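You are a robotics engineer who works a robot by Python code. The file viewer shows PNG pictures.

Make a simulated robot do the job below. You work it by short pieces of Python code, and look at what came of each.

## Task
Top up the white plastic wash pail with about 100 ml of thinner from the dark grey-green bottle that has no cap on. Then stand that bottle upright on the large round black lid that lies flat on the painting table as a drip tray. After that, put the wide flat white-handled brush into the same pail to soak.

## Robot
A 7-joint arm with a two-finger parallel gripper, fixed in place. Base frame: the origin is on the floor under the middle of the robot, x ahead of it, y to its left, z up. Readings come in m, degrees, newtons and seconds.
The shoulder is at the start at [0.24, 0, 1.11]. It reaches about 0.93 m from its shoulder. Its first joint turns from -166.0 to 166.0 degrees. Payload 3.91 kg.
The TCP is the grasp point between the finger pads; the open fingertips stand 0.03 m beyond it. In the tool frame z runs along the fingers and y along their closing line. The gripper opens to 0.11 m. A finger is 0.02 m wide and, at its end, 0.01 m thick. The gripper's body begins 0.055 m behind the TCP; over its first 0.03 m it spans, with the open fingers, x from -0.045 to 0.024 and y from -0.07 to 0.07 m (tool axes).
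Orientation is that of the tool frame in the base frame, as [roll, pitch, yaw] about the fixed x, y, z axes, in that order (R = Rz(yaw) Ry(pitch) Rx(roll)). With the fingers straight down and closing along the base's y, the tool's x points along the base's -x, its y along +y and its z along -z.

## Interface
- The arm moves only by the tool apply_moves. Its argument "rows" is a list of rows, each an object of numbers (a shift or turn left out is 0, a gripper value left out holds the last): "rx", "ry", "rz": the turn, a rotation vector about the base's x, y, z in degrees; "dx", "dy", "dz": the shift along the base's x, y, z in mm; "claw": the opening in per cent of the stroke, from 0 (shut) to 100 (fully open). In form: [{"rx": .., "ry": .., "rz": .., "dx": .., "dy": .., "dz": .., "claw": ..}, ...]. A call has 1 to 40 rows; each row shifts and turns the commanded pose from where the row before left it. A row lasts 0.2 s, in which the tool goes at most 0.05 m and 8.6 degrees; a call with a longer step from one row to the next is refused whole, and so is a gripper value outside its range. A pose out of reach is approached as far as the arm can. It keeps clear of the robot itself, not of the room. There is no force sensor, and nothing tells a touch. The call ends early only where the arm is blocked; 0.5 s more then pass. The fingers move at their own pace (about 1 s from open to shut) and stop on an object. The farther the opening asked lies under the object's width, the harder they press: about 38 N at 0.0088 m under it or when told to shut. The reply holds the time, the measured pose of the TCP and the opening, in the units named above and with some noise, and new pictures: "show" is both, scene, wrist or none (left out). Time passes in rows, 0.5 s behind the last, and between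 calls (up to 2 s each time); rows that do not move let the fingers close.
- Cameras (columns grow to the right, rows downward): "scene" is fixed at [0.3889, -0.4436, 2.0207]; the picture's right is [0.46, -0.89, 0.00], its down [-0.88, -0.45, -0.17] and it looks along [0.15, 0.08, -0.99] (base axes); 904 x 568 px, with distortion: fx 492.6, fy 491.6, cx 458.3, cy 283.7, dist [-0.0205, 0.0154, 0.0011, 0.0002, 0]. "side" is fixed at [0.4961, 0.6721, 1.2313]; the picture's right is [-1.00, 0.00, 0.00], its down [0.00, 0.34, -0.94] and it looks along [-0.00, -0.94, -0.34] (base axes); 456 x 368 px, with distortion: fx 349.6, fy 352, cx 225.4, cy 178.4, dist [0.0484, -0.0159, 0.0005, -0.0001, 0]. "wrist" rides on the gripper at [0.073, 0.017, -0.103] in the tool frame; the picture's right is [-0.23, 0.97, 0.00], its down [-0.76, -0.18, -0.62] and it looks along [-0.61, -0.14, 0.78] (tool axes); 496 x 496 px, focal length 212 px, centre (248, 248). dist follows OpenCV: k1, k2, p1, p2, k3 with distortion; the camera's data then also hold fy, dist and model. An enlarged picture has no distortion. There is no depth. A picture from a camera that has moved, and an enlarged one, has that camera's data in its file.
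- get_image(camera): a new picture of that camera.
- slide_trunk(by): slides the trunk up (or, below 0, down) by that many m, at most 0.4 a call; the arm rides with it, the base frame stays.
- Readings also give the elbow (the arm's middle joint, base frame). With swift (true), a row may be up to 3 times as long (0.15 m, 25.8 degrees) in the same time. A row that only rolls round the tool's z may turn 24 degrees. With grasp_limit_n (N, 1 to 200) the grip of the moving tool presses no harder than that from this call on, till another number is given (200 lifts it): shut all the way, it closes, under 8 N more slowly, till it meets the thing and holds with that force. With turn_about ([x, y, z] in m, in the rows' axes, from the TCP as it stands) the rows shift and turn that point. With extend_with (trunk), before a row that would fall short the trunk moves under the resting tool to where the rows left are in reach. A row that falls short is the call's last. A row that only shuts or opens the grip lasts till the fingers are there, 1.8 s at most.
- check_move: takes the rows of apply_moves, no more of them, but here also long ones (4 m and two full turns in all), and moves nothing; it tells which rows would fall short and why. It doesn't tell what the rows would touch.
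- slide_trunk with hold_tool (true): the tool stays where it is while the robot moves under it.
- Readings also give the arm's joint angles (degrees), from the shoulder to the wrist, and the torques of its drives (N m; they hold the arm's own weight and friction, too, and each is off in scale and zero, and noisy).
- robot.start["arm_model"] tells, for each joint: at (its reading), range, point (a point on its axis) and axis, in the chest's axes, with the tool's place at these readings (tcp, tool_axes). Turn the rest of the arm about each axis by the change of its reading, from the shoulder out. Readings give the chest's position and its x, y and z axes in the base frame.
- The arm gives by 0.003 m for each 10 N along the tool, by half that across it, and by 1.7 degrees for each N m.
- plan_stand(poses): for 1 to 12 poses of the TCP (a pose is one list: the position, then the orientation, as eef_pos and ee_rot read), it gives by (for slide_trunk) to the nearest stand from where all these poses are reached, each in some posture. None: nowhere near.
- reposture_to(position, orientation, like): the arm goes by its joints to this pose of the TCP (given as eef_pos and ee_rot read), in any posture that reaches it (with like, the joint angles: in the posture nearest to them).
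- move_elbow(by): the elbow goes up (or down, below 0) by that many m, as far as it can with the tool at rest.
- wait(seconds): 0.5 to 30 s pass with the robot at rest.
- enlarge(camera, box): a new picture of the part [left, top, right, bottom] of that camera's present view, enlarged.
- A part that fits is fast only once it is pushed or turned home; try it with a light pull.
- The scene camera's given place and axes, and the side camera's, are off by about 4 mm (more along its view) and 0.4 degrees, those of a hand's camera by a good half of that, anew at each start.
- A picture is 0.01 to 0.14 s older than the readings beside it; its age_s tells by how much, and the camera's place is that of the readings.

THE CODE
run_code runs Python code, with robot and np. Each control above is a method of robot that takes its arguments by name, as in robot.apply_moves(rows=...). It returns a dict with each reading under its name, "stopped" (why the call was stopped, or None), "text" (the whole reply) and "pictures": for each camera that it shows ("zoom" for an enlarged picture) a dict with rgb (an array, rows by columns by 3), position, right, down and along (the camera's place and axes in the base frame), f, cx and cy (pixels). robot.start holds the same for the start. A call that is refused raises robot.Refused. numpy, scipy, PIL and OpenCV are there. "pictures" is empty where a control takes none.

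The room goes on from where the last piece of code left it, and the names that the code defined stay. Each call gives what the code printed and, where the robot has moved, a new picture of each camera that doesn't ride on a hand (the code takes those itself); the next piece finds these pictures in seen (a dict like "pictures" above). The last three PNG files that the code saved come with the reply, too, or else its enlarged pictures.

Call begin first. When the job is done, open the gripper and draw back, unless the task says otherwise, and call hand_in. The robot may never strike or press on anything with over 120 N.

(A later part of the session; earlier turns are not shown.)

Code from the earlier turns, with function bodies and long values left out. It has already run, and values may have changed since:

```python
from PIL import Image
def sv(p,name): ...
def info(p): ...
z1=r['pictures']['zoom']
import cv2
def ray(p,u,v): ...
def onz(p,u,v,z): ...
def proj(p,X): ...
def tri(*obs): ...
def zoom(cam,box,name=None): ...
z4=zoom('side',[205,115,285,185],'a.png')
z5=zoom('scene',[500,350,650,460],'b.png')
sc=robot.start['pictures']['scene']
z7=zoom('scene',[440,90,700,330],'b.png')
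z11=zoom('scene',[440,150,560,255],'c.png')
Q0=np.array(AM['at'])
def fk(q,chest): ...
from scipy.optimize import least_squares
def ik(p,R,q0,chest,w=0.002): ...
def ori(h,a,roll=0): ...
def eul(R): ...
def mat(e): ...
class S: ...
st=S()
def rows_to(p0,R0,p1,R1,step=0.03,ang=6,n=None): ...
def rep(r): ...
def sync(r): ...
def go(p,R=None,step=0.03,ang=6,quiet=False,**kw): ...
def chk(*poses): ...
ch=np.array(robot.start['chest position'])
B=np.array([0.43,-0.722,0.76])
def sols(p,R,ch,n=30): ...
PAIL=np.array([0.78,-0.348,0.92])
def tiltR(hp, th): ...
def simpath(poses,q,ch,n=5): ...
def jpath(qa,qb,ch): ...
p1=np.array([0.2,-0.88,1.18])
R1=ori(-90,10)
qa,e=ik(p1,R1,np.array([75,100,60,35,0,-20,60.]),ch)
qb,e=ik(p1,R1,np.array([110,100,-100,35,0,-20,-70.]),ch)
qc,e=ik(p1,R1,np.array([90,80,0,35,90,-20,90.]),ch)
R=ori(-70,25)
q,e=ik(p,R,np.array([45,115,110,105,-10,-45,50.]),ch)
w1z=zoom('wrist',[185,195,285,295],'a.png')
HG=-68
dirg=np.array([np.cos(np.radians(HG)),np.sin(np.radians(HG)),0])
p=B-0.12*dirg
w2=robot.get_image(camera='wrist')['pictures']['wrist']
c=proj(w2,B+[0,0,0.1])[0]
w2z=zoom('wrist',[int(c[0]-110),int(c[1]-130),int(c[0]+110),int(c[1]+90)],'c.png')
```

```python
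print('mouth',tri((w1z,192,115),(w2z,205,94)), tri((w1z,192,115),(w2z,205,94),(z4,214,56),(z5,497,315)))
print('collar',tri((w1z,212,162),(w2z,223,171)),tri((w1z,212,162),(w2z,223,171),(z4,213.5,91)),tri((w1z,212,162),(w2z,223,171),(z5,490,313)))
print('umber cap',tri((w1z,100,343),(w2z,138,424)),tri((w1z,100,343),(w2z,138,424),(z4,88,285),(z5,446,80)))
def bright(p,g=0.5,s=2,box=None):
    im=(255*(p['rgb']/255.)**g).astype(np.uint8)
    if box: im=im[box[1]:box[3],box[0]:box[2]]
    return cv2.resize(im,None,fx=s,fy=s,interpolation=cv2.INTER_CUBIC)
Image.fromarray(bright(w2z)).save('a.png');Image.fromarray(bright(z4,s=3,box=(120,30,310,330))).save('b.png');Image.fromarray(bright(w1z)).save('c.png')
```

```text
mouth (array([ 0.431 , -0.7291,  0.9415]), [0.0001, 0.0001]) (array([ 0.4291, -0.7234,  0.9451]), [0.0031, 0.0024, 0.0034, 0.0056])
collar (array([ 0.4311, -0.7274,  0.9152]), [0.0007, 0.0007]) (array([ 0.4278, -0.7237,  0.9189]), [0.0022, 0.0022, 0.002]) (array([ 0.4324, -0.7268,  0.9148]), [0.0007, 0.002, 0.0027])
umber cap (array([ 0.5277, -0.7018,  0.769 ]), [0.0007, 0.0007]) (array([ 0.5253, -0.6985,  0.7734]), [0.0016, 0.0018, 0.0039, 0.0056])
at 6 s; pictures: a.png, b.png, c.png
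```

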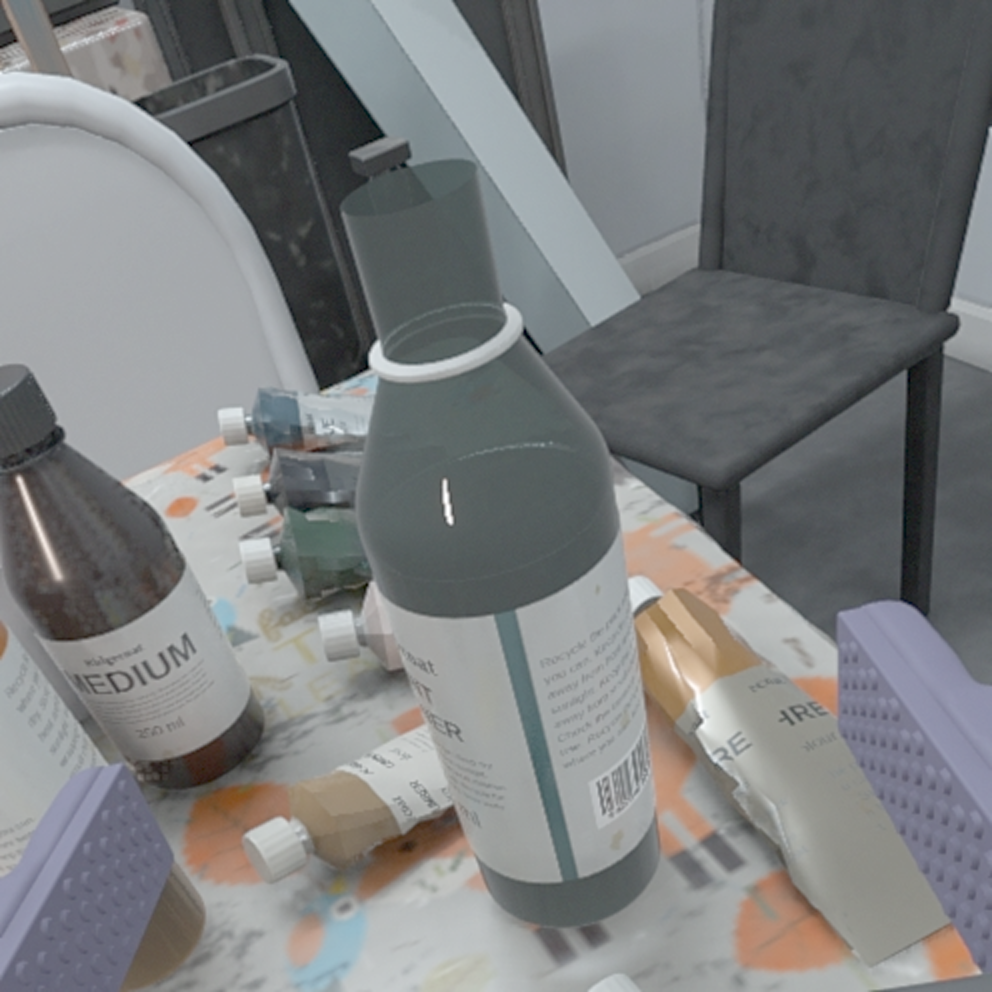

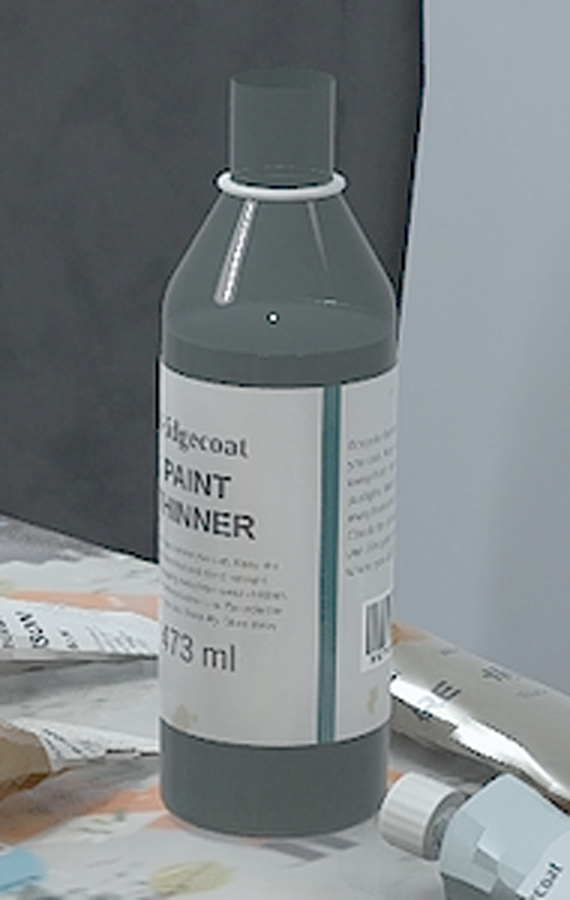

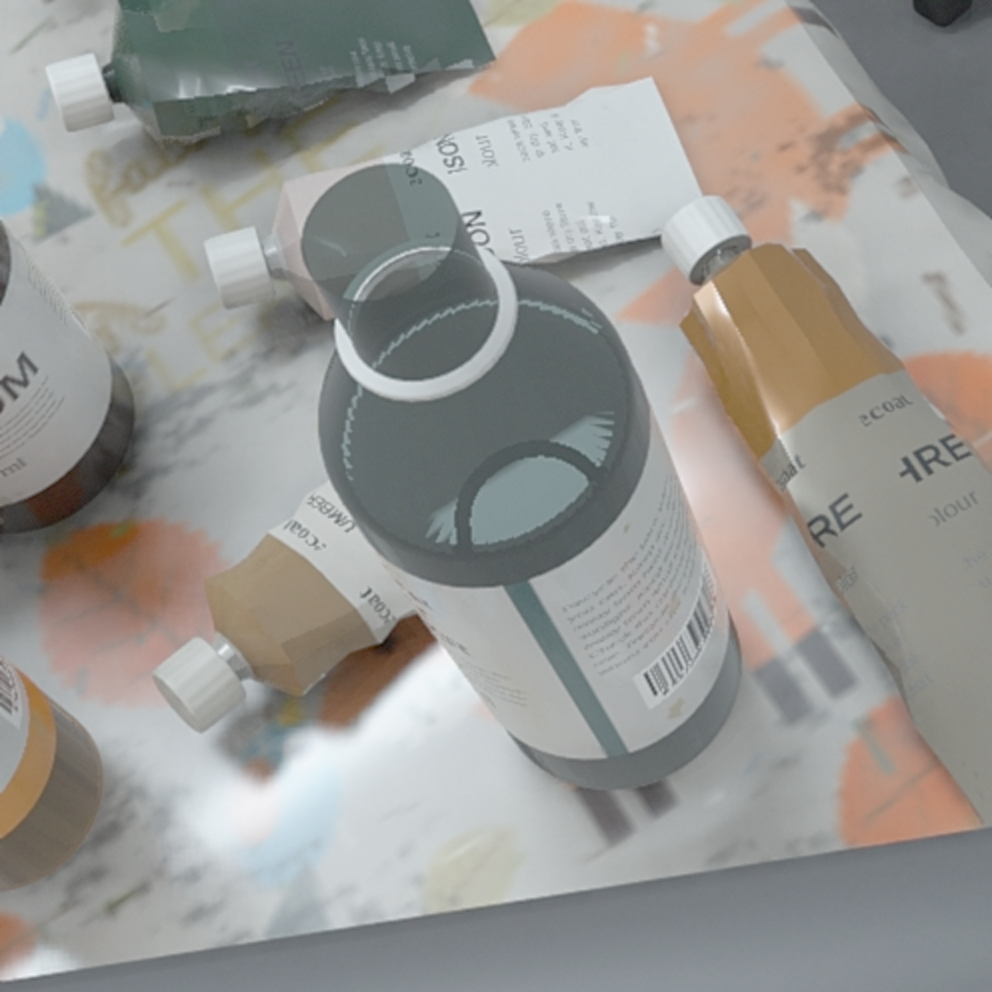

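```python
def circ_res(p,uv,c,z,r):
    t=np.linspace(0,2*np.pi,1441);P=proj(p,np.stack([c[0]+r*np.cos(t),c[1]+r*np.sin(t),np.full_like(t,z)],1))
    uv=np.array(uv,float);out=[]
    cen=P.mean(0)
    for x in uv:
        d=np.linalg.norm(P-x,axis=1);i=d.argmin();i=min(max(i,1),1439)
        tg=P[i+1]-P[i-1];nn=np.array([tg[1],-tg[0]])/np.linalg.norm(tg)
        out.append((x-P[i])@nn)
    return np.array(out)
D={'mouth':([(342,209),(360,215),(400,212),(450,193),(478,168),(460,159),(420,164),(370,185)],[(302,245),(320,195),(385,162),(440,175),(462,215)]),
'liq':([(450,463),(500,448),(550,444),(420,581),(480,578),(550,552)],[(345,455),(355,390),(400,335),(480,302),(550,305),(598,325),(440,545),(500,552),(560,535)]),
'ltop':([(400,612),(450,617),(510,611),(570,582),(615,545)],[(420,578),(500,586),(560,567),(620,515)]),
'lbot':([(490,868),(530,880),(575,878),(620,858),(650,830)],[(540,750),(600,757),(660,738),(710,690)]),
'bot':([(500,908),(560,925),(610,914),(650,880)],[(560,775),(620,790),(680,772),(730,715)])}
def f(x):
    o=[]
    for i,(k,(a_,b_)) in enumerate(D.items()):
        o+=[circ_res(w2z,(np.array(a_)-.5)/2,x[:2],x[2+2*i],x[3+2*i]),circ_res(w1z,(np.array(b_)-.5)/2,x[:2],x[2+2*i],x[3+2*i])]
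    return np.concatenate(o)
s=least_squares(f,[0.431,-0.728,0.941,0.013,0.875,0.03,0.867,0.031,0.78,0.031,0.755,0.03],x_scale=0.001,diff_step=1e-4)
print(s.x,np.round(s.fun,1))
# side view profile at that place
Bxy=s.x[:2]
def onplane(p,u,v,X,n):
    o,d=ray(p,u,v);return o+d*((np.array(X)-o)@n)/(d@n)
for n,(u,v) in dict(mouthL=(229,77),mouthR=(336,77),neckL=(231,180),shL=(221,195),shR=(345,195),s2L=(168,280),s2R=(389,280),s3L=(160,315),s3R=(398,315),liq=(280,331),botL=(160,805),botR=(389,805)).items():
    print(n,onplane(z4,120+u/3,30+v/3,[*Bxy,0],np.array([0,1,0])))
```

```text
[ 0.4317 -0.729   0.9417  0.0132  0.8768  0.0276  0.8692  0.0307  0.7744
  0.0306  0.751   0.0299] [ 1.9  1.8  0.1 -0.1 -1.  -0.2 -0.   1.3  0.3 -0.7  0.1 -0.3 -1.1 -0.4
 -0.9 -2.2 -1.4 -0.4  0.2 -0.5 -1.1  0.   2.4  2.1 -1.1  3.8  0.1 -3.1
 -1.8  0.5 -0.4  1.  -1.4 -0.5  0.3  0.4  1.5 -1.1 -0.  -0.3 -0.2 -1.4
 -1.7  0.3  1.3  2.3 -1.7  0.  -0.   0.3 -0.1 -0.9 -0.2  2.3]
mouthL [ 0.4391 -0.729   0.9455]
mouthR [ 0.4122 -0.729   0.9455]
neckL [ 0.4382 -0.729   0.9192]
shL [ 0.4407 -0.729   0.9154]
shR [ 0.4093 -0.729   0.9154]
s2L [ 0.4539 -0.729   0.8934]
s2R [ 0.3976 -0.729   0.8933]
s3L [ 0.4559 -0.729   0.8842]
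s3R [ 0.3951 -0.729   0.8842]
liq [ 0.4252 -0.729   0.88  ]
botL [ 0.4546 -0.729   0.7521]
botR [ 0.3943 -0.729   0.7521]
at 6 s; pictures: none, as the robot has not moved
```

```python
B=np.array([0.4315,-0.729,0.748])
P1=(np.array([0.42,-0.58,1.05]),ori(-60,25));P2=(np.array([0.64,-0.37,1.04]),ori(-15,30))
chk(P1,P2)
go(*P1);go(*P2)
w3=robot.get_image(camera='wrist')['pictures']['wrist'];sv(w3,'a.png')
c=proj(w3,PAIL-[0,0,0.03])[0];print(c)
w3z=zoom('wrist',[int(c[0]-100),int(c[1]-100),int(c[0]+100),int(c[1]+100)],'b.png');print(info(w3z))
```

```text
every row is in reach
t 7.9 pos [0.4189, -0.58, 1.0493] rot [179.7, -65.1, -59.9] w 0.11 q [19.5, 107.3, 96.5, 118.6, -34.3, -71.3, 83.0] elb [0.556, -0.1468, 1.2142] chest 1.1104 stop None
  err mm [-1.1  0.  -0.7] deg [-0.15  0.06 -0.17]
t 10.5 pos [0.6393, -0.3694, 1.0387] rot [-179.6, -60.1, -15.2] w 0.11 q [-7.6, 106.1, 92.8, 124.4, -43.3, -93.3, 75.2] elb [0.5875, 0.0107, 1.2056] chest 1.1073 stop None
  err mm [-0.7  0.6 -1.3] deg [ 0.17 -0.15  0.15]
[220.7258 206.6035]
{'position': array([ 0.5848, -0.3743,  1.1535]), 'right': array([-0.3594, -0.9114, -0.2006]), 'down': array([-0.844 ,  0.4091, -0.3467]), 'along': array([ 0.398 ,  0.0446, -0.9163]), 'f': 525.0, 'cx': 317.4, 'cy': 352.2, 'age_s': 0.046}
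at 10 s; pictures: scene, side, a.png, b.png
```

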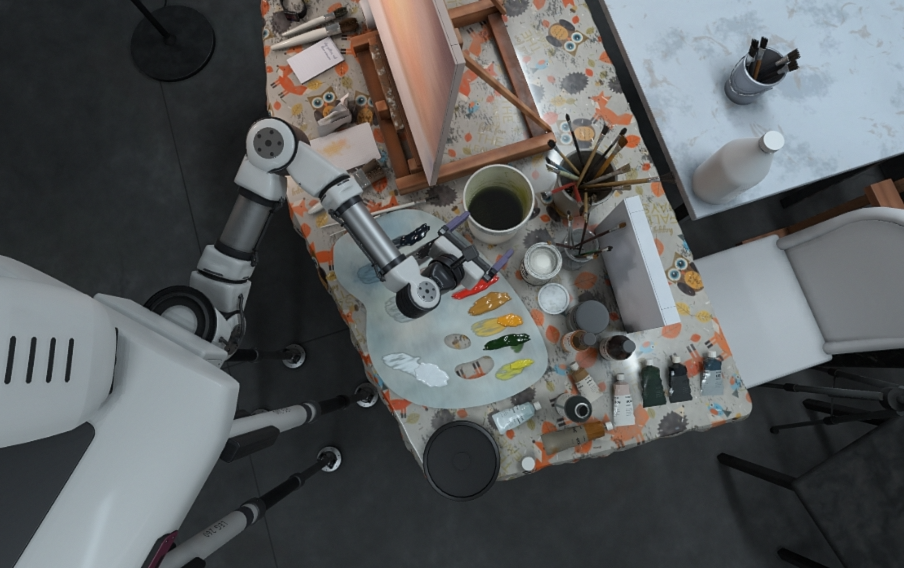

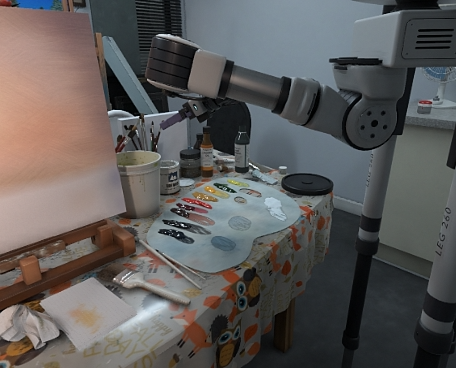

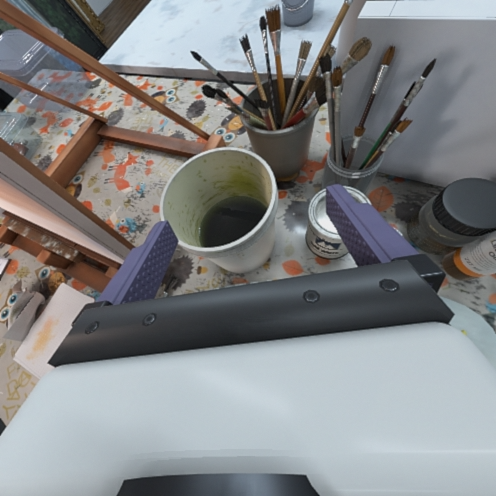

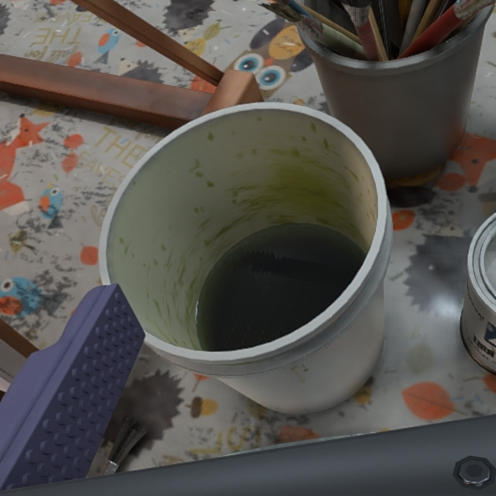

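```python
P3=(np.array([0.72,-0.365,1.08]),ori(-15,45))
go(*P3)
w4=robot.get_image(camera='wrist')['pictures']['wrist']
c=proj(w4,PAIL-[0,0,0.03])[0];print(c)
w4z=zoom('wrist',[int(c[0]-85),int(c[1]-85),int(c[0]+85),int(c[1]+85)]);print(info(w4z))
Image.fromarray(bright(w3z,0.7)).save('a.png');Image.fromarray(bright(w4z,0.7)).save('b.png')
go(*P2)
```

```text
t 11.6 pos [0.72, -0.3646, 1.0786] rot [179.8, -44.8, -14.6] w 0.11 q [-11.4, 106.0, 84.5, 106.7, -62.5, -84.2, 96.5] elb [0.5843, 0.033, 1.2116] chest 1.1091 stop None
  err mm [ 0.   0.4 -1.4] deg [-0.09  0.23  0.26]
[240.6076 225.2388]
{'position': array([ 0.6945, -0.3773,  1.2047]), 'right': array([-0.4055, -0.9004, -0.1579]), 'down': array([-0.9014,  0.4226, -0.0944]), 'along': array([ 0.1518,  0.104 , -0.9829]), 'f': 617.6, 'cx': 271.3, 'cy': 315.1, 'age_s': 0.016}
t 12.5 pos [0.6379, -0.3705, 1.0394] rot [-179.9, -60.3, -15.0] w 0.11 q [-7.1, 106.3, 93.7, 124.6, -42.8, -93.1, 74.2] elb [0.59, 0.0072, 1.2058] chest 1.1106 stop None
  err mm [-2.1 -0.5 -0.6] deg [-0.03 -0.3   0.09]
at 13 s; pictures: scene, side, a.png, b.png
```

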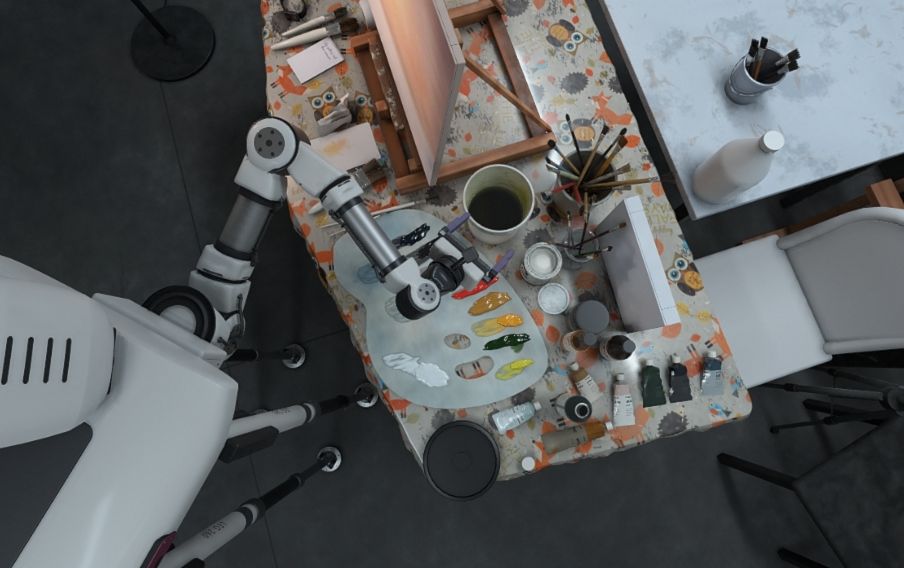

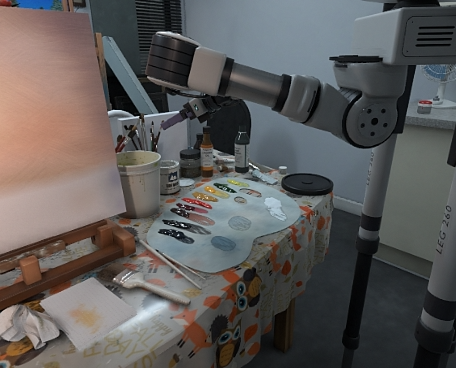

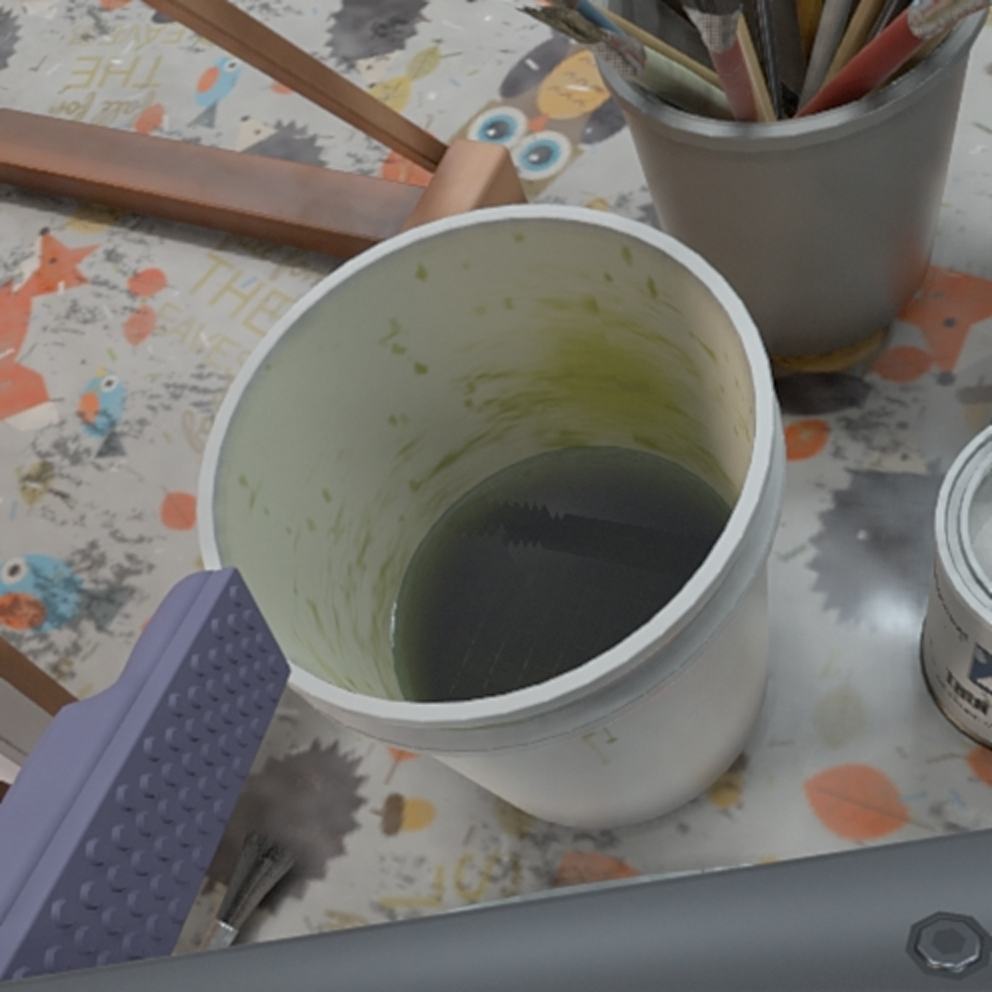

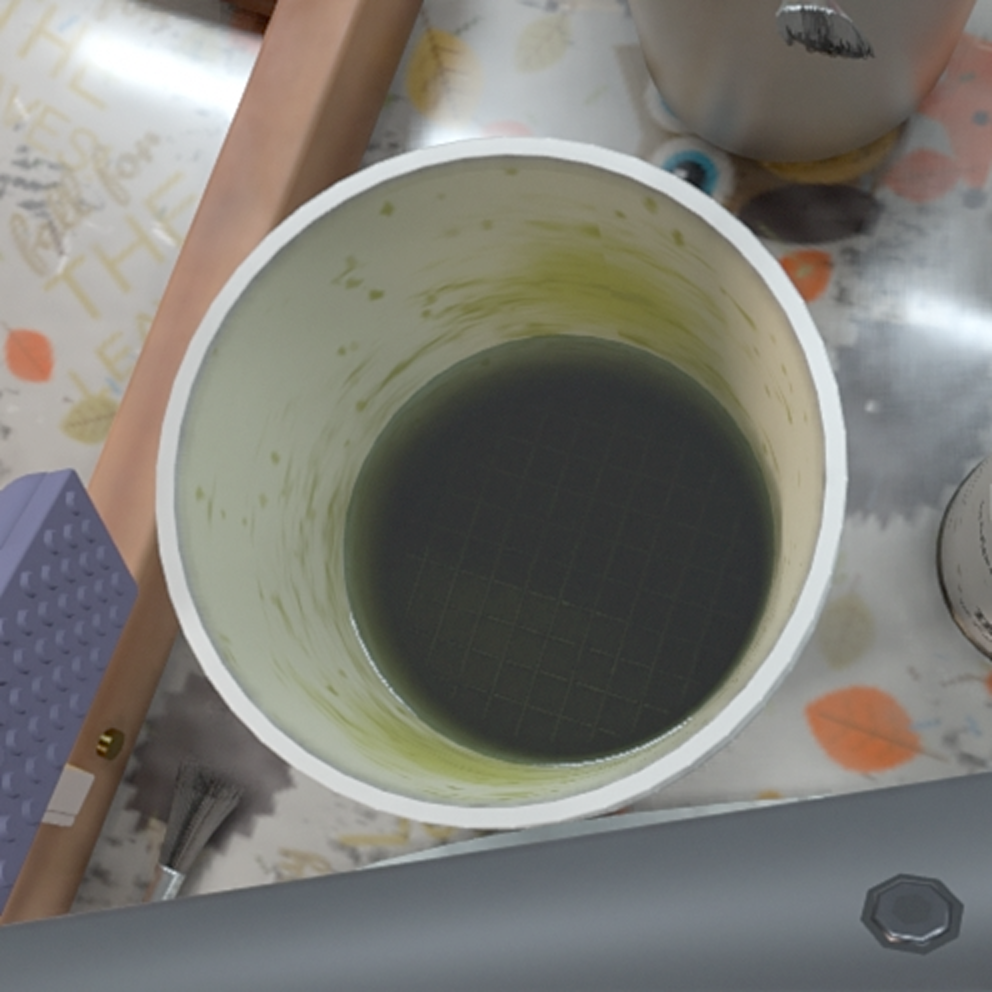

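```python
DP={'rin':([(217,490),(260,372),(350,277),(450,228),(550,218),(650,245),(725,310),(756,400),(740,500),(680,592),(580,665),(450,703),(350,692)],
  [(174,500),(200,362),(290,238),(400,174),(510,154),(620,174),(720,234),(795,335),(826,480),(800,600),(720,715),(620,780),(490,805),(350,775),(240,690),(190,595)]),
'rout':([(198,500),(245,365),(345,262),(450,216),(550,205),(660,233),(740,303)],[(157,500),(185,355),(280,222),(395,156),(510,137),(625,156),(735,220),(815,330),(847,480),(490,828),(340,793),(225,700)]),
'liq':([(392,630),(410,565),(460,500),(530,458),(600,447),(670,460),(725,500)],[(345,560),(360,470),(410,400),(480,351),(560,335),(650,351),(725,405),(770,480),(780,540),(690,720),(570,766),(470,750),(385,680)])}
def f(x):
    o=[]
    for k,(z,r_) in zip(DP,[(x[2],x[3]),(x[2],x[4]),(x[5],x[6])]):
        a_,b_=DP[k]
        o+=[circ_res(w3z,(np.array(a_)-.5)/2,x[:2],z,r_),circ_res(w4z,(np.array(b_)-.5)/2,x[:2],z,r_)]
    return np.concatenate(o)
s=least_squares(f,[0.78,-0.35,0.915,0.078,0.083,0.82,0.068],x_scale=0.001,diff_step=1e-4)
print(s.x,np.round(s.fun,1));PF=s.x
# scene view
rin=[(263,260),(285,175),(350,111),(440,88),(530,109),(600,170),(627,255),(605,345),(540,410),(445,438),(350,410),(285,345)]
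liq=[(285,295),(300,262),(325,233),(370,205),(425,196),(480,205),(530,235),(565,285),(578,335)]
def f(x):
    return np.r_[circ_res(z11,rin,x[:2],PF[2],x[2]),circ_res(z11,liq,x[:2],x[3],x[4])]
s=least_squares(f,[0.78,-0.35,0.078,0.82,0.068],x_scale=0.001,diff_step=1e-4);print(s.x,np.round(s.fun,1));SF=s.x
print('rbase',[np.linalg.norm(onz(w3z,u/2,v/2,0.75)[:2]-PF[:2]) for u,v in ((560,823),(620,827),(700,797),(750,740))])
for n,a_,b_ in (('brush tip',(w3,323,58),(z7,400,365)),('red',(w3,262,105),(z7,388,250))): print(n,tri(a_,b_))
```

```text
[ 0.7782 -0.3503  0.9223  0.0784  0.0832  0.8128  0.0711] [ 1.9  2.3  0.7 -0.3  0.8  1.5  0.9  0.2  0.1  1.   2.1  1.1  0.4 -0.4
 -0.9 -0.9 -0.5 -0.7 -0.1  0.1 -0.1 -1.3 -1.7 -1.7 -1.   0.6  0.2 -1.
 -0.5  0.2  0.2 -1.3 -0.3  0.6  1.4  1.4  0.2 -0.4 -1.4 -0.7  0.3  0.5
  0.2  0.4 -1.  -0.4  0.1 -0.2 -0.9 -0.6 -0.3 -0.4  0.5  0.3  1.1  0.7
 -0.5  0.7 -0.1  0.6 -0.  -0.1 -1.4 -1.4  0.5  0.6  0.   0.8]
[ 0.7846 -0.3463  0.0789  0.8165  0.0705] [ 0.4 -0.5 -0.8  0.4  0.2 -0.9  0.5  1.7  1.9 -1.7 -0.5 -0.7  1.   0.4
  0.5 -0.2  0.9 -0.1 -0.7 -0.1 -1.7]
rbase [np.float64(0.06789163740866186), np.float64(0.06781837391774176), np.float64(0.06815113960209594), np.float64(0.06761842232917414)]
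brush tip (array([ 0.7072, -0.4744,  1.0621]), [0.02, 0.02])
red (array([ 0.8101, -0.4398,  0.9895]), [0.004, 0.004])
at 13 s; pictures: none, as the robot has not moved
```

```python
print(tri((w3,337,72),(z7,400,365)))
from scipy.ndimage import map_coordinates,gaussian_filter1d
ZS=np.arange(0.795,0.85,0.0002)
def unwrap(p,c,rf,az):
    g=p['rgb'].astype(float).mean(2);out=[]
    for a_ in az:
        r_=rf(ZS);X=np.stack([c[0]+r_*np.cos(np.radians(a_)),c[1]+r_*np.sin(np.radians(a_)),ZS],1);uv=proj(p,X)
        out.append(map_coordinates(g,[uv[:,1],uv[:,0]],order=1))
    return np.array(out)
rS=lambda z:SF[4]+(z-SF[3])*(SF[2]-SF[4])/(PF[2]-SF[3])
AZ=np.arange(-30,60,1.0)
def level(p,show=False):
    U=unwrap(p,SF[:2],rS,AZ);res=[]
    for k in range(0,len(AZ),10):
        g=gaussian_filter1d(U[k:k+10].mean(0),2,order=1);i=g[10:-10].argmax()+10
        w=np.clip(g[i-8:i+9]-0.5*g[i],0,None);res.append((w@ZS[i-8:i+9])/w.sum())
    return np.array(res)*1000
PBOX=[455,158,545,238]
base=[zoom('scene',PBOX) for i in range(4)]
for b in base: print(np.round(level(b),2))
L0=np.mean([level(b) for b in base],0)
sv(base[0],'a.png')
PL=(np.array([0.24,-0.50,0.97]),ori(-95,35))
chk(P1,PL)
go(*P1);go(*PL)
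w5=robot.get_image(camera='wrist')['pictures']['wrist'];sv(w5,'b.png')
c=proj(w5,[0.193,-0.553,0.765])[0];print(c)
```

```text
(array([ 0.7081, -0.48  ,  1.0512]), [0.0145, 0.0145])
[816.37 816.27 816.25 816.26 816.33 816.35 816.41 816.49 815.46]
[816.38 816.28 816.24 816.27 816.32 816.34 816.39 816.48 815.47]
[816.36 816.28 816.27 816.24 816.31 816.33 816.4  816.49 815.47]
[816.38 816.26 816.26 816.25 816.33 816.35 816.39 816.49 815.48]
every row is in reach
t 15.2 pos [0.4192, -0.5796, 1.0506] rot [179.9, -65.0, -60.0] w 0.11 q [19.1, 105.0, 94.7, 118.7, -34.1, -72.6, 85.5] elb [0.5578, -0.1485, 1.2029] chest 1.1105 stop None
  err mm [-0.8  0.4  0.6] deg [-0.02  0.04 -0.09]
t 17.2 pos [0.2394, -0.5002, 0.9701] rot [-179.9, -54.9, -95.1] w 0.11 q [20.9, 101.3, 98.9, 136.1, -34.3, -58.2, 94.8] elb [0.5593, -0.1603, 1.1749] chest 1.1106 stop None
  err mm [-0.6 -0.2  0.1] deg [ 0.09 -0.07 -0.02]
[293.5165 240.4558]
at 17 s; pictures: scene, side, a.png, b.png
```

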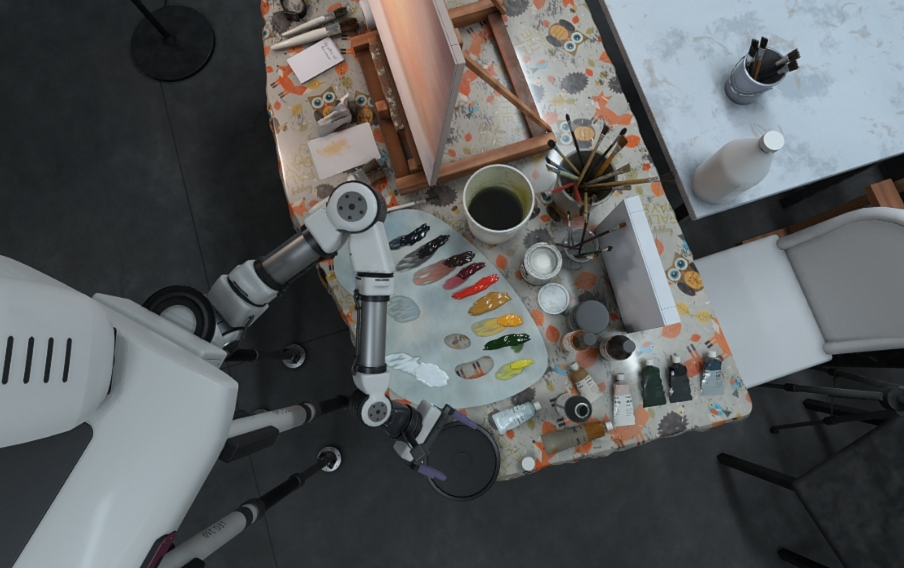

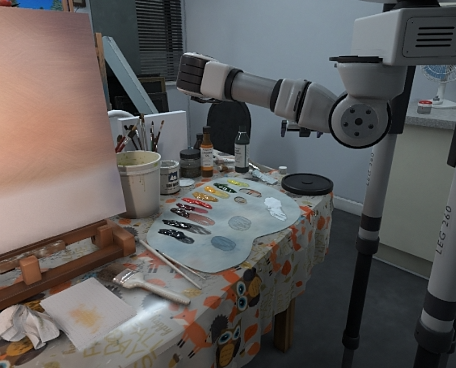

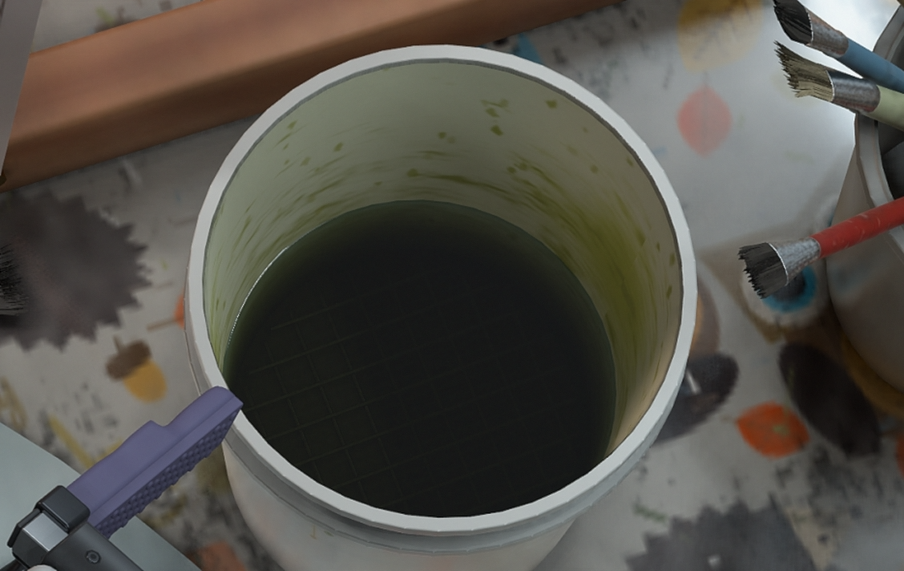

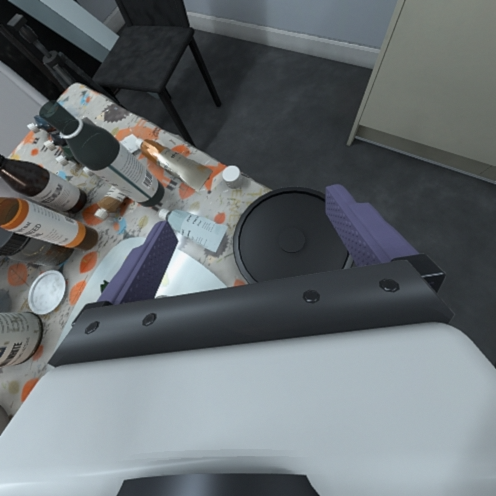

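```python
PL2=(np.array([0.19,-0.52,0.93]),ori(-95,45));PL3=(np.array([0.205,-0.50,0.835]),ori(-100,20))
chk(PL2,PL3)
go(*PL2)
w6=robot.get_image(camera='wrist')['pictures']['wrist']
c=proj(w6,[0.193,-0.553,0.765])[0];print(c)
w6z=zoom('wrist',[int(c[0]-95),int(c[1]-95),int(c[0]+95),int(c[1]+95)])
go(np.array([0.205,-0.50,0.85]),ori(-100,22))
w7=robot.get_image(camera='wrist')['pictures']['wrist']
c=proj(w7,[0.193,-0.553,0.765])[0];print(c)
w7z=zoom('wrist',[int(c[0]-110),int(c[1]-120),int(c[0]+110),int(c[1]+100)])
z12=zoom('side',[272,160,348,215])
Image.fromarray(bright(w6z,0.5)).save('a.png');Image.fromarray(bright(w7z,0.5)).save('b.png');Image.fromarray(bright(z12,0.5)).save('c.png')
```

```text
every row is in reach
t 18.4 pos [0.1892, -0.5208, 0.9298] rot [-179.7, -44.9, -95.3] w 0.11 q [33.9, 101.1, 102.3, 127.8, -44.3, -61.1, 95.7] elb [0.5127, -0.2246, 1.174] chest 1.1126 stop None
  err mm [-0.8 -0.8 -0.2] deg [ 0.08 -0.22 -0.09]
[259.0876 234.6123]
t 19.6 pos [0.2075, -0.4994, 0.8492] rot [-179.7, -68.0, -100.6] w 0.11 q [23.3, 80.9, 119.9, 130.8, 10.8, -56.9, 85.5] elb [0.5521, -0.1685, 1.0374] chest 1.1127 stop None
  err mm [ 2.5  0.6 -0.8] deg [-0.02 -0.11 -0.32]
[261.8326 236.3171]
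at 20 s; pictures: scene, side, a.png, b.png, c.png
```

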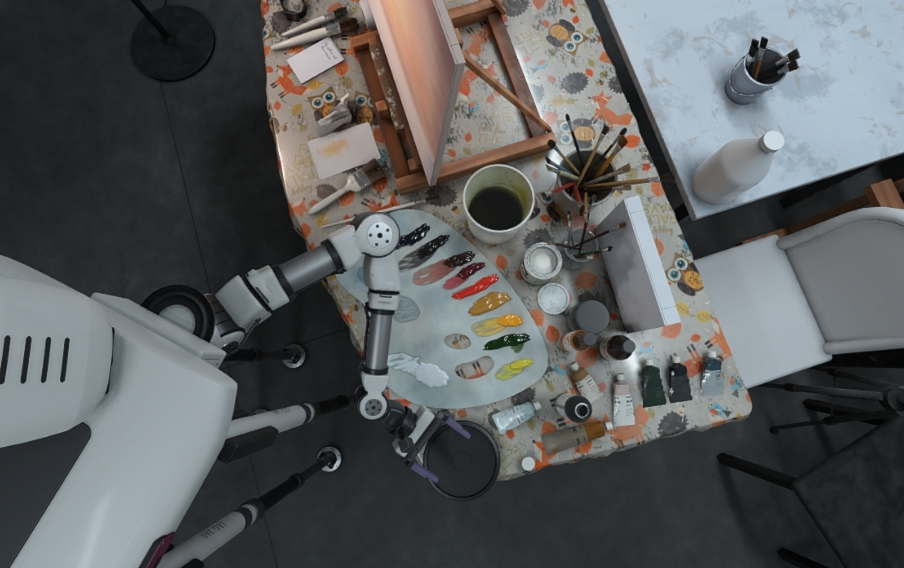

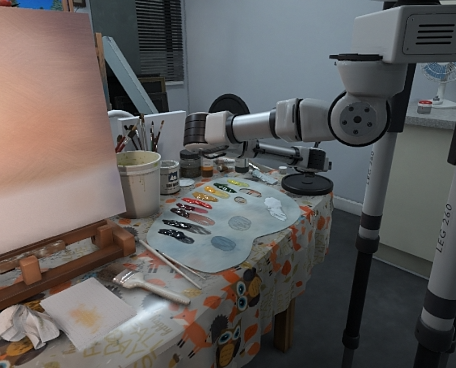

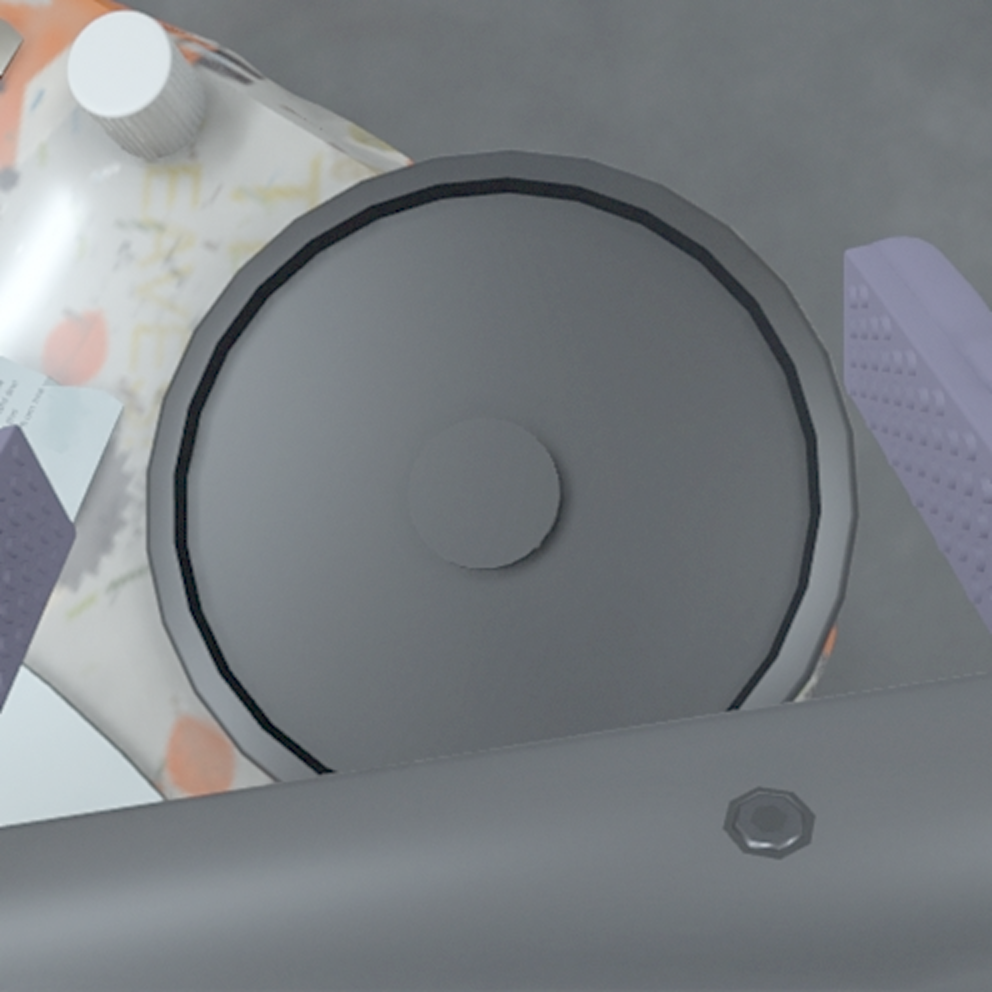

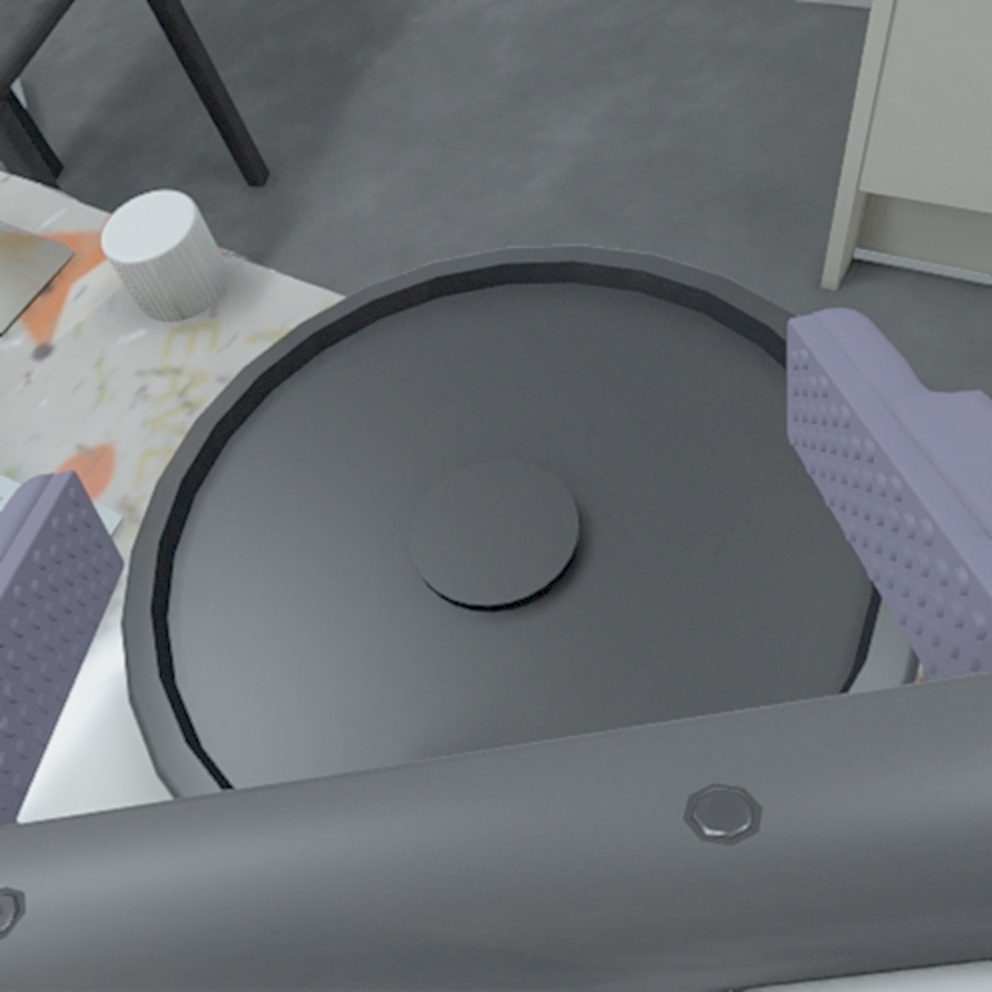

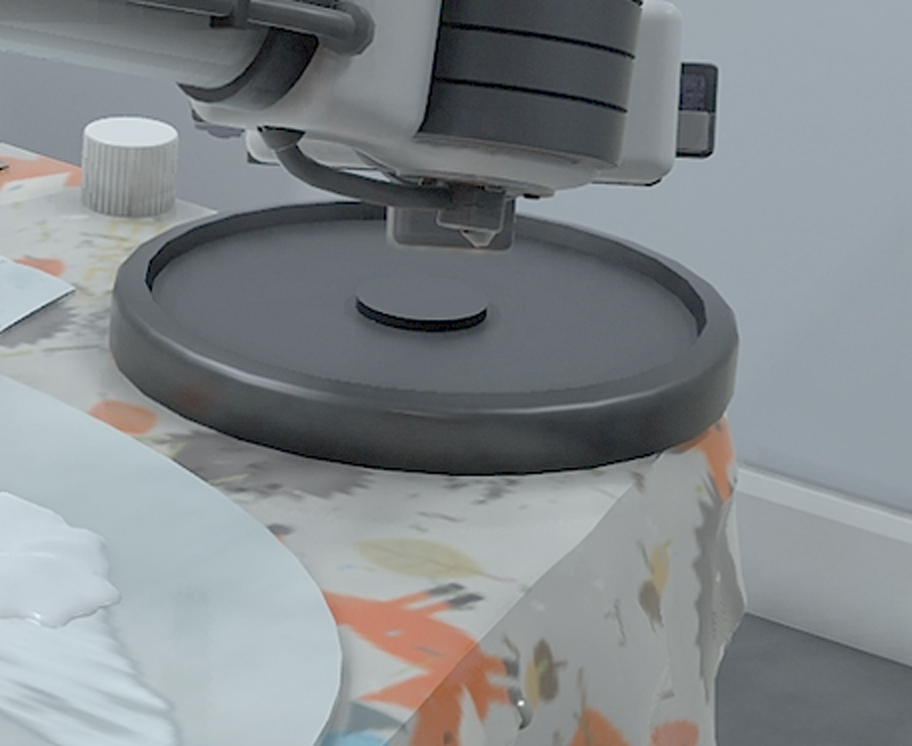

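```python
DL={'boss':([(560,490),(540,543),(487,569),(435,549),(410,495),(485,419),(540,440)],[(579,525),(550,583),(490,605),(435,590),(411,545),(500,460),(560,480)]),
'floor':([(188,500),(200,420),(240,330),(310,262),(400,212),(505,193),(600,207),(700,262),(775,355),(808,450),(805,550),(770,655)],[(169,620),(185,535),(245,422),(330,347),(430,300),(530,283),(650,295),(740,335)]),
'rimin':([(175,500),(187,415),(228,325),(300,252),(400,197),(505,178),(605,193),(708,252),(785,350),(818,450),(815,550),(778,660)],[(152,615),(168,530),(228,412),(320,330),(430,278),(530,262),(650,274),(750,315)])}
def f(x):
    o=[]
    for i,(k,(a_,b_)) in enumerate(DL.items()):
        o+=[circ_res(w6z,(np.array(a_)-.5)/2,x[:2],x[2+2*i],x[3+2*i]),circ_res(w7z,(np.array(b_)-.5)/2,x[:2],x[2+2*i],x[3+2*i])]
    return np.concatenate(o)
s=least_squares(f,[0.193,-0.553,0.765,0.02,0.761,0.088,0.77,0.088],x_scale=0.001,diff_step=1e-4)
print(s.x,np.round(s.fun,1));LF=s.x
print('cap top',tri((w6z,60,32),(w7z,75,113)))
print('cap bottom near',tri((w6z,78,79),(w7z,86,160)))
for u,v in ((500,640),(580,540),(660,452),(0,0)): print(onz(z12,u/2,v/2,0.752))
for u,v in ((20,250),(75,370),(120,450),(318,480),(410,462),(600,412)): print(onz(z1,u,v,0.75))
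print(onz(z1,222,442,0.765))
```

```text
[ 0.1948 -0.5552  0.7684  0.02    0.7655  0.0822  0.7715  0.0836] [ 1.7  0.8 -0.7 -0.5 -0.8  1.3  1.4 -2.7 -1.8  0.3  1.5  2.8 -0.6 -2.6
 -2.1 -2.4 -3.4 -0.6 -0.2  0.1  0.3  1.1  1.6  0.6  1.2 -0.9  1.2  2.9
  1.4  0.6 -0.1 -0.1 -0.8 -0.9 -2.  -2.3 -2.5 -0.2  0.3 -0.  -0.   1.2
  1.8  0.8  0.9 -1.6  1.   3.3  1.5  0.8 -0.5 -0.3 -0.6 -1.9]
cap top (array([ 0.262 , -0.7001,  0.775 ]), [0.001, 0.001])
cap bottom near (array([ 0.2666, -0.6843,  0.7515]), [0.0002, 0.0002])
[ 0.2124 -0.3482  0.752 ]
[ 0.1745 -0.4138  0.752 ]
[ 0.1346 -0.4777  0.752 ]
[ 0.2697 -0.945   0.752 ]
[ 0.2636 -0.2938  0.75  ]
[ 0.1884 -0.3955  0.75  ]
[ 0.1433 -0.4687  0.75  ]
[ 0.2055 -0.6489  0.75  ]
[ 0.2602 -0.7196  0.75  ]
[ 0.3849 -0.8618  0.75  ]
[ 0.1967 -0.5507  0.765 ]
at 20 s; pictures: none, as the robot has not moved
```

```python
A=8
B=np.array([0.4315,-0.729,0.750]);Rg=ori(HG,A)
pre=B-0.11*dirg;pre[2]=0.865
go([0.25,-0.52,0.92],ori(-90,20))
go(pre,Rg)
w8=robot.get_image(camera='wrist')['pictures']['wrist']
c=proj(w8,B+[0,0,0.1])[0]
w8z=zoom('wrist',[int(c[0]-110),int(c[1]-130),int(c[0]+110),int(c[1]+90)])
def drawc(p,circs,g=0.6,s=2):
    im=bright(p,g,s).copy();t=np.linspace(0,2*np.pi,73)
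    for c,r_,n in circs:
        n=np.array(n,float);u=np.cross(n,[0.3,0.9,0.1]);u/=np.linalg.norm(u);v=np.cross(n,u)
        P=proj(p,np.array(c)+r_*(np.outer(np.cos(t),u)+np.outer(np.sin(t),v)))
        for x in P[::2]: cv2.circle(im,(int(round(x[0]*s+(s-1)/2)),int(round(x[1]*s+(s-1)/2))),1,(255,0,0),-1)
    return im
up=[0,0,1]
Image.fromarray(drawc(w8z,[(B+[0,0,0.1917],0.0132,up),(B+[0,0,0.1192],0.0307,up),(B+[0,0,0.0244],0.0307,up),(B+[0,0,0.1268],0.0285,up)])).save('a.png')
```

```text
t 20.8 pos [0.2521, -0.5199, 0.9202] rot [179.8, -69.8, -90.1] w 0.11 q [21.4, 86.0, 110.6, 133.3, 0.5, -64.7, 85.9] elb [0.5606, -0.1618, 1.0786] chest 1.1126 stop None
  err mm [2.1 0.1 0.2] deg [ 0.2   0.07 -0.29]
t 22.6 pos [0.3883, -0.6287, 0.8646] rot [-177.8, -81.9, -70.4] w 0.11 q [25.5, 74.8, 111.5, 104.5, 18.9, -66.4, 76.3] elb [0.5357, -0.1807, 1.0057] chest 1.1114 stop None
  err mm [-2.  -1.7 -0.4] deg [ 0.2  -0.25 -0.22]
at 23 s; pictures: scene, side, a.png
```

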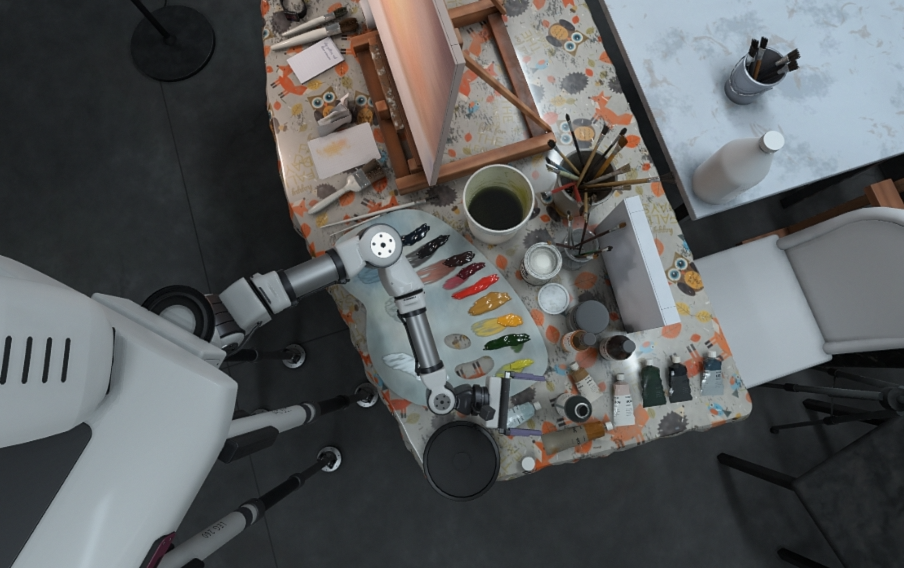

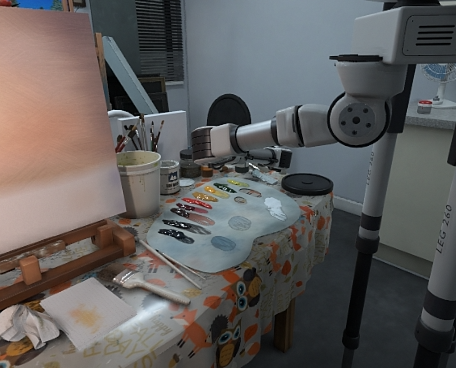

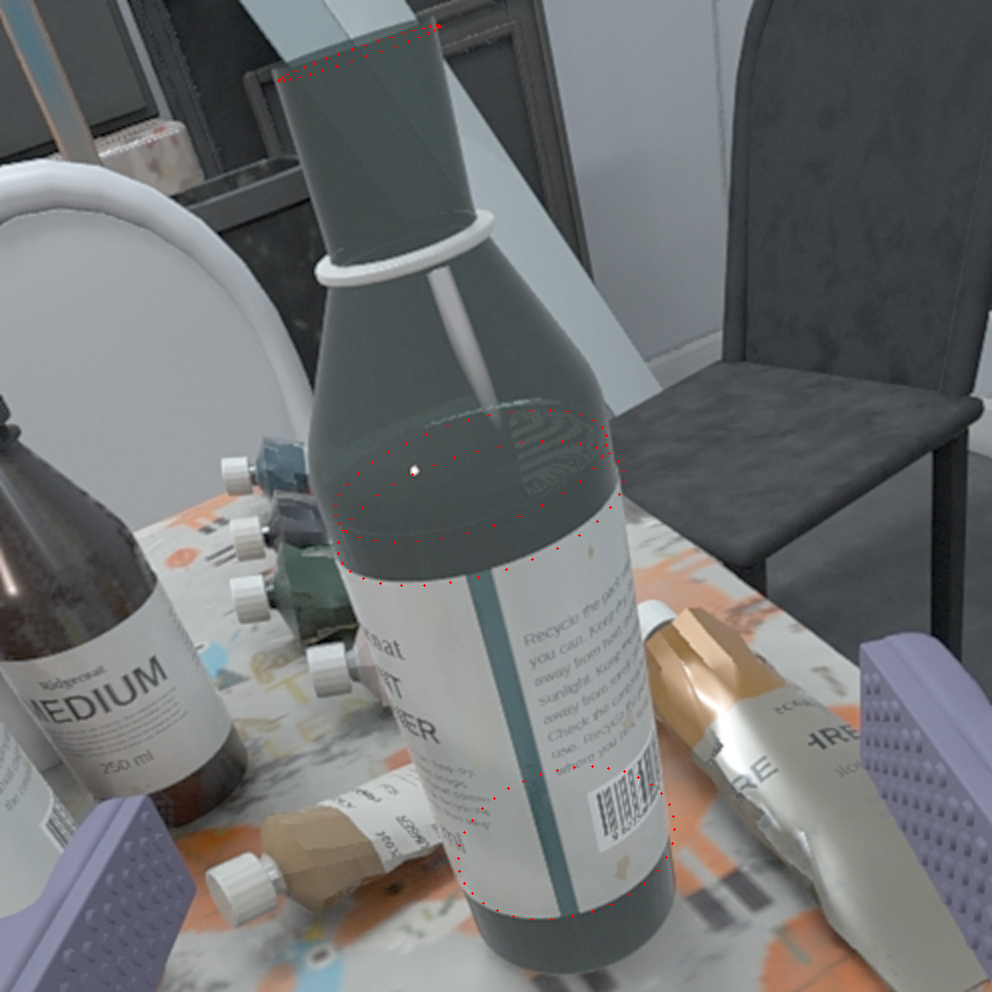

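```python
G=np.array([B[0],B[1],0.853])
go(G-0.05*dirg+[0,0,0.002],Rg,step=0.02);go(G,Rg,step=0.012)
w9=robot.get_image(camera='wrist')['pictures']['wrist']
Image.fromarray(drawc(w9,[(B+[0,0,0.1917],0.0132,up),(B+[0,0,0.1192],0.0307,up),(B+[0,0,0.1268],0.0285,up)])).save('a.png')
zoom('scene',[500,350,650,460],'b.png');
```

```text
t 23.7 pos [0.4123, -0.6836, 0.853] rot [-177.7, -81.8, -70.5] w 0.11 q [31.2, 74.9, 109.3, 91.4, 17.9, -58.7, 73.9] elb [0.5196, -0.2083, 1.0058] chest 1.1108 stop None
  err mm [-0.5 -1.  -2. ] deg [ 0.3  -0.23 -0.22]
t 25.0 pos [0.4293, -0.7309, 0.8518] rot [-177.8, -81.9, -70.4] w 0.11 q [36.7, 74.6, 106.9, 79.1, 17.4, -51.6, 72.5] elb [0.4949, -0.2325, 1.0065] chest 1.1108 stop None
  err mm [-2.2 -1.9 -1.2] deg [ 0.2  -0.25 -0.22]
at 25 s; pictures: scene, side, a.png, b.png
```

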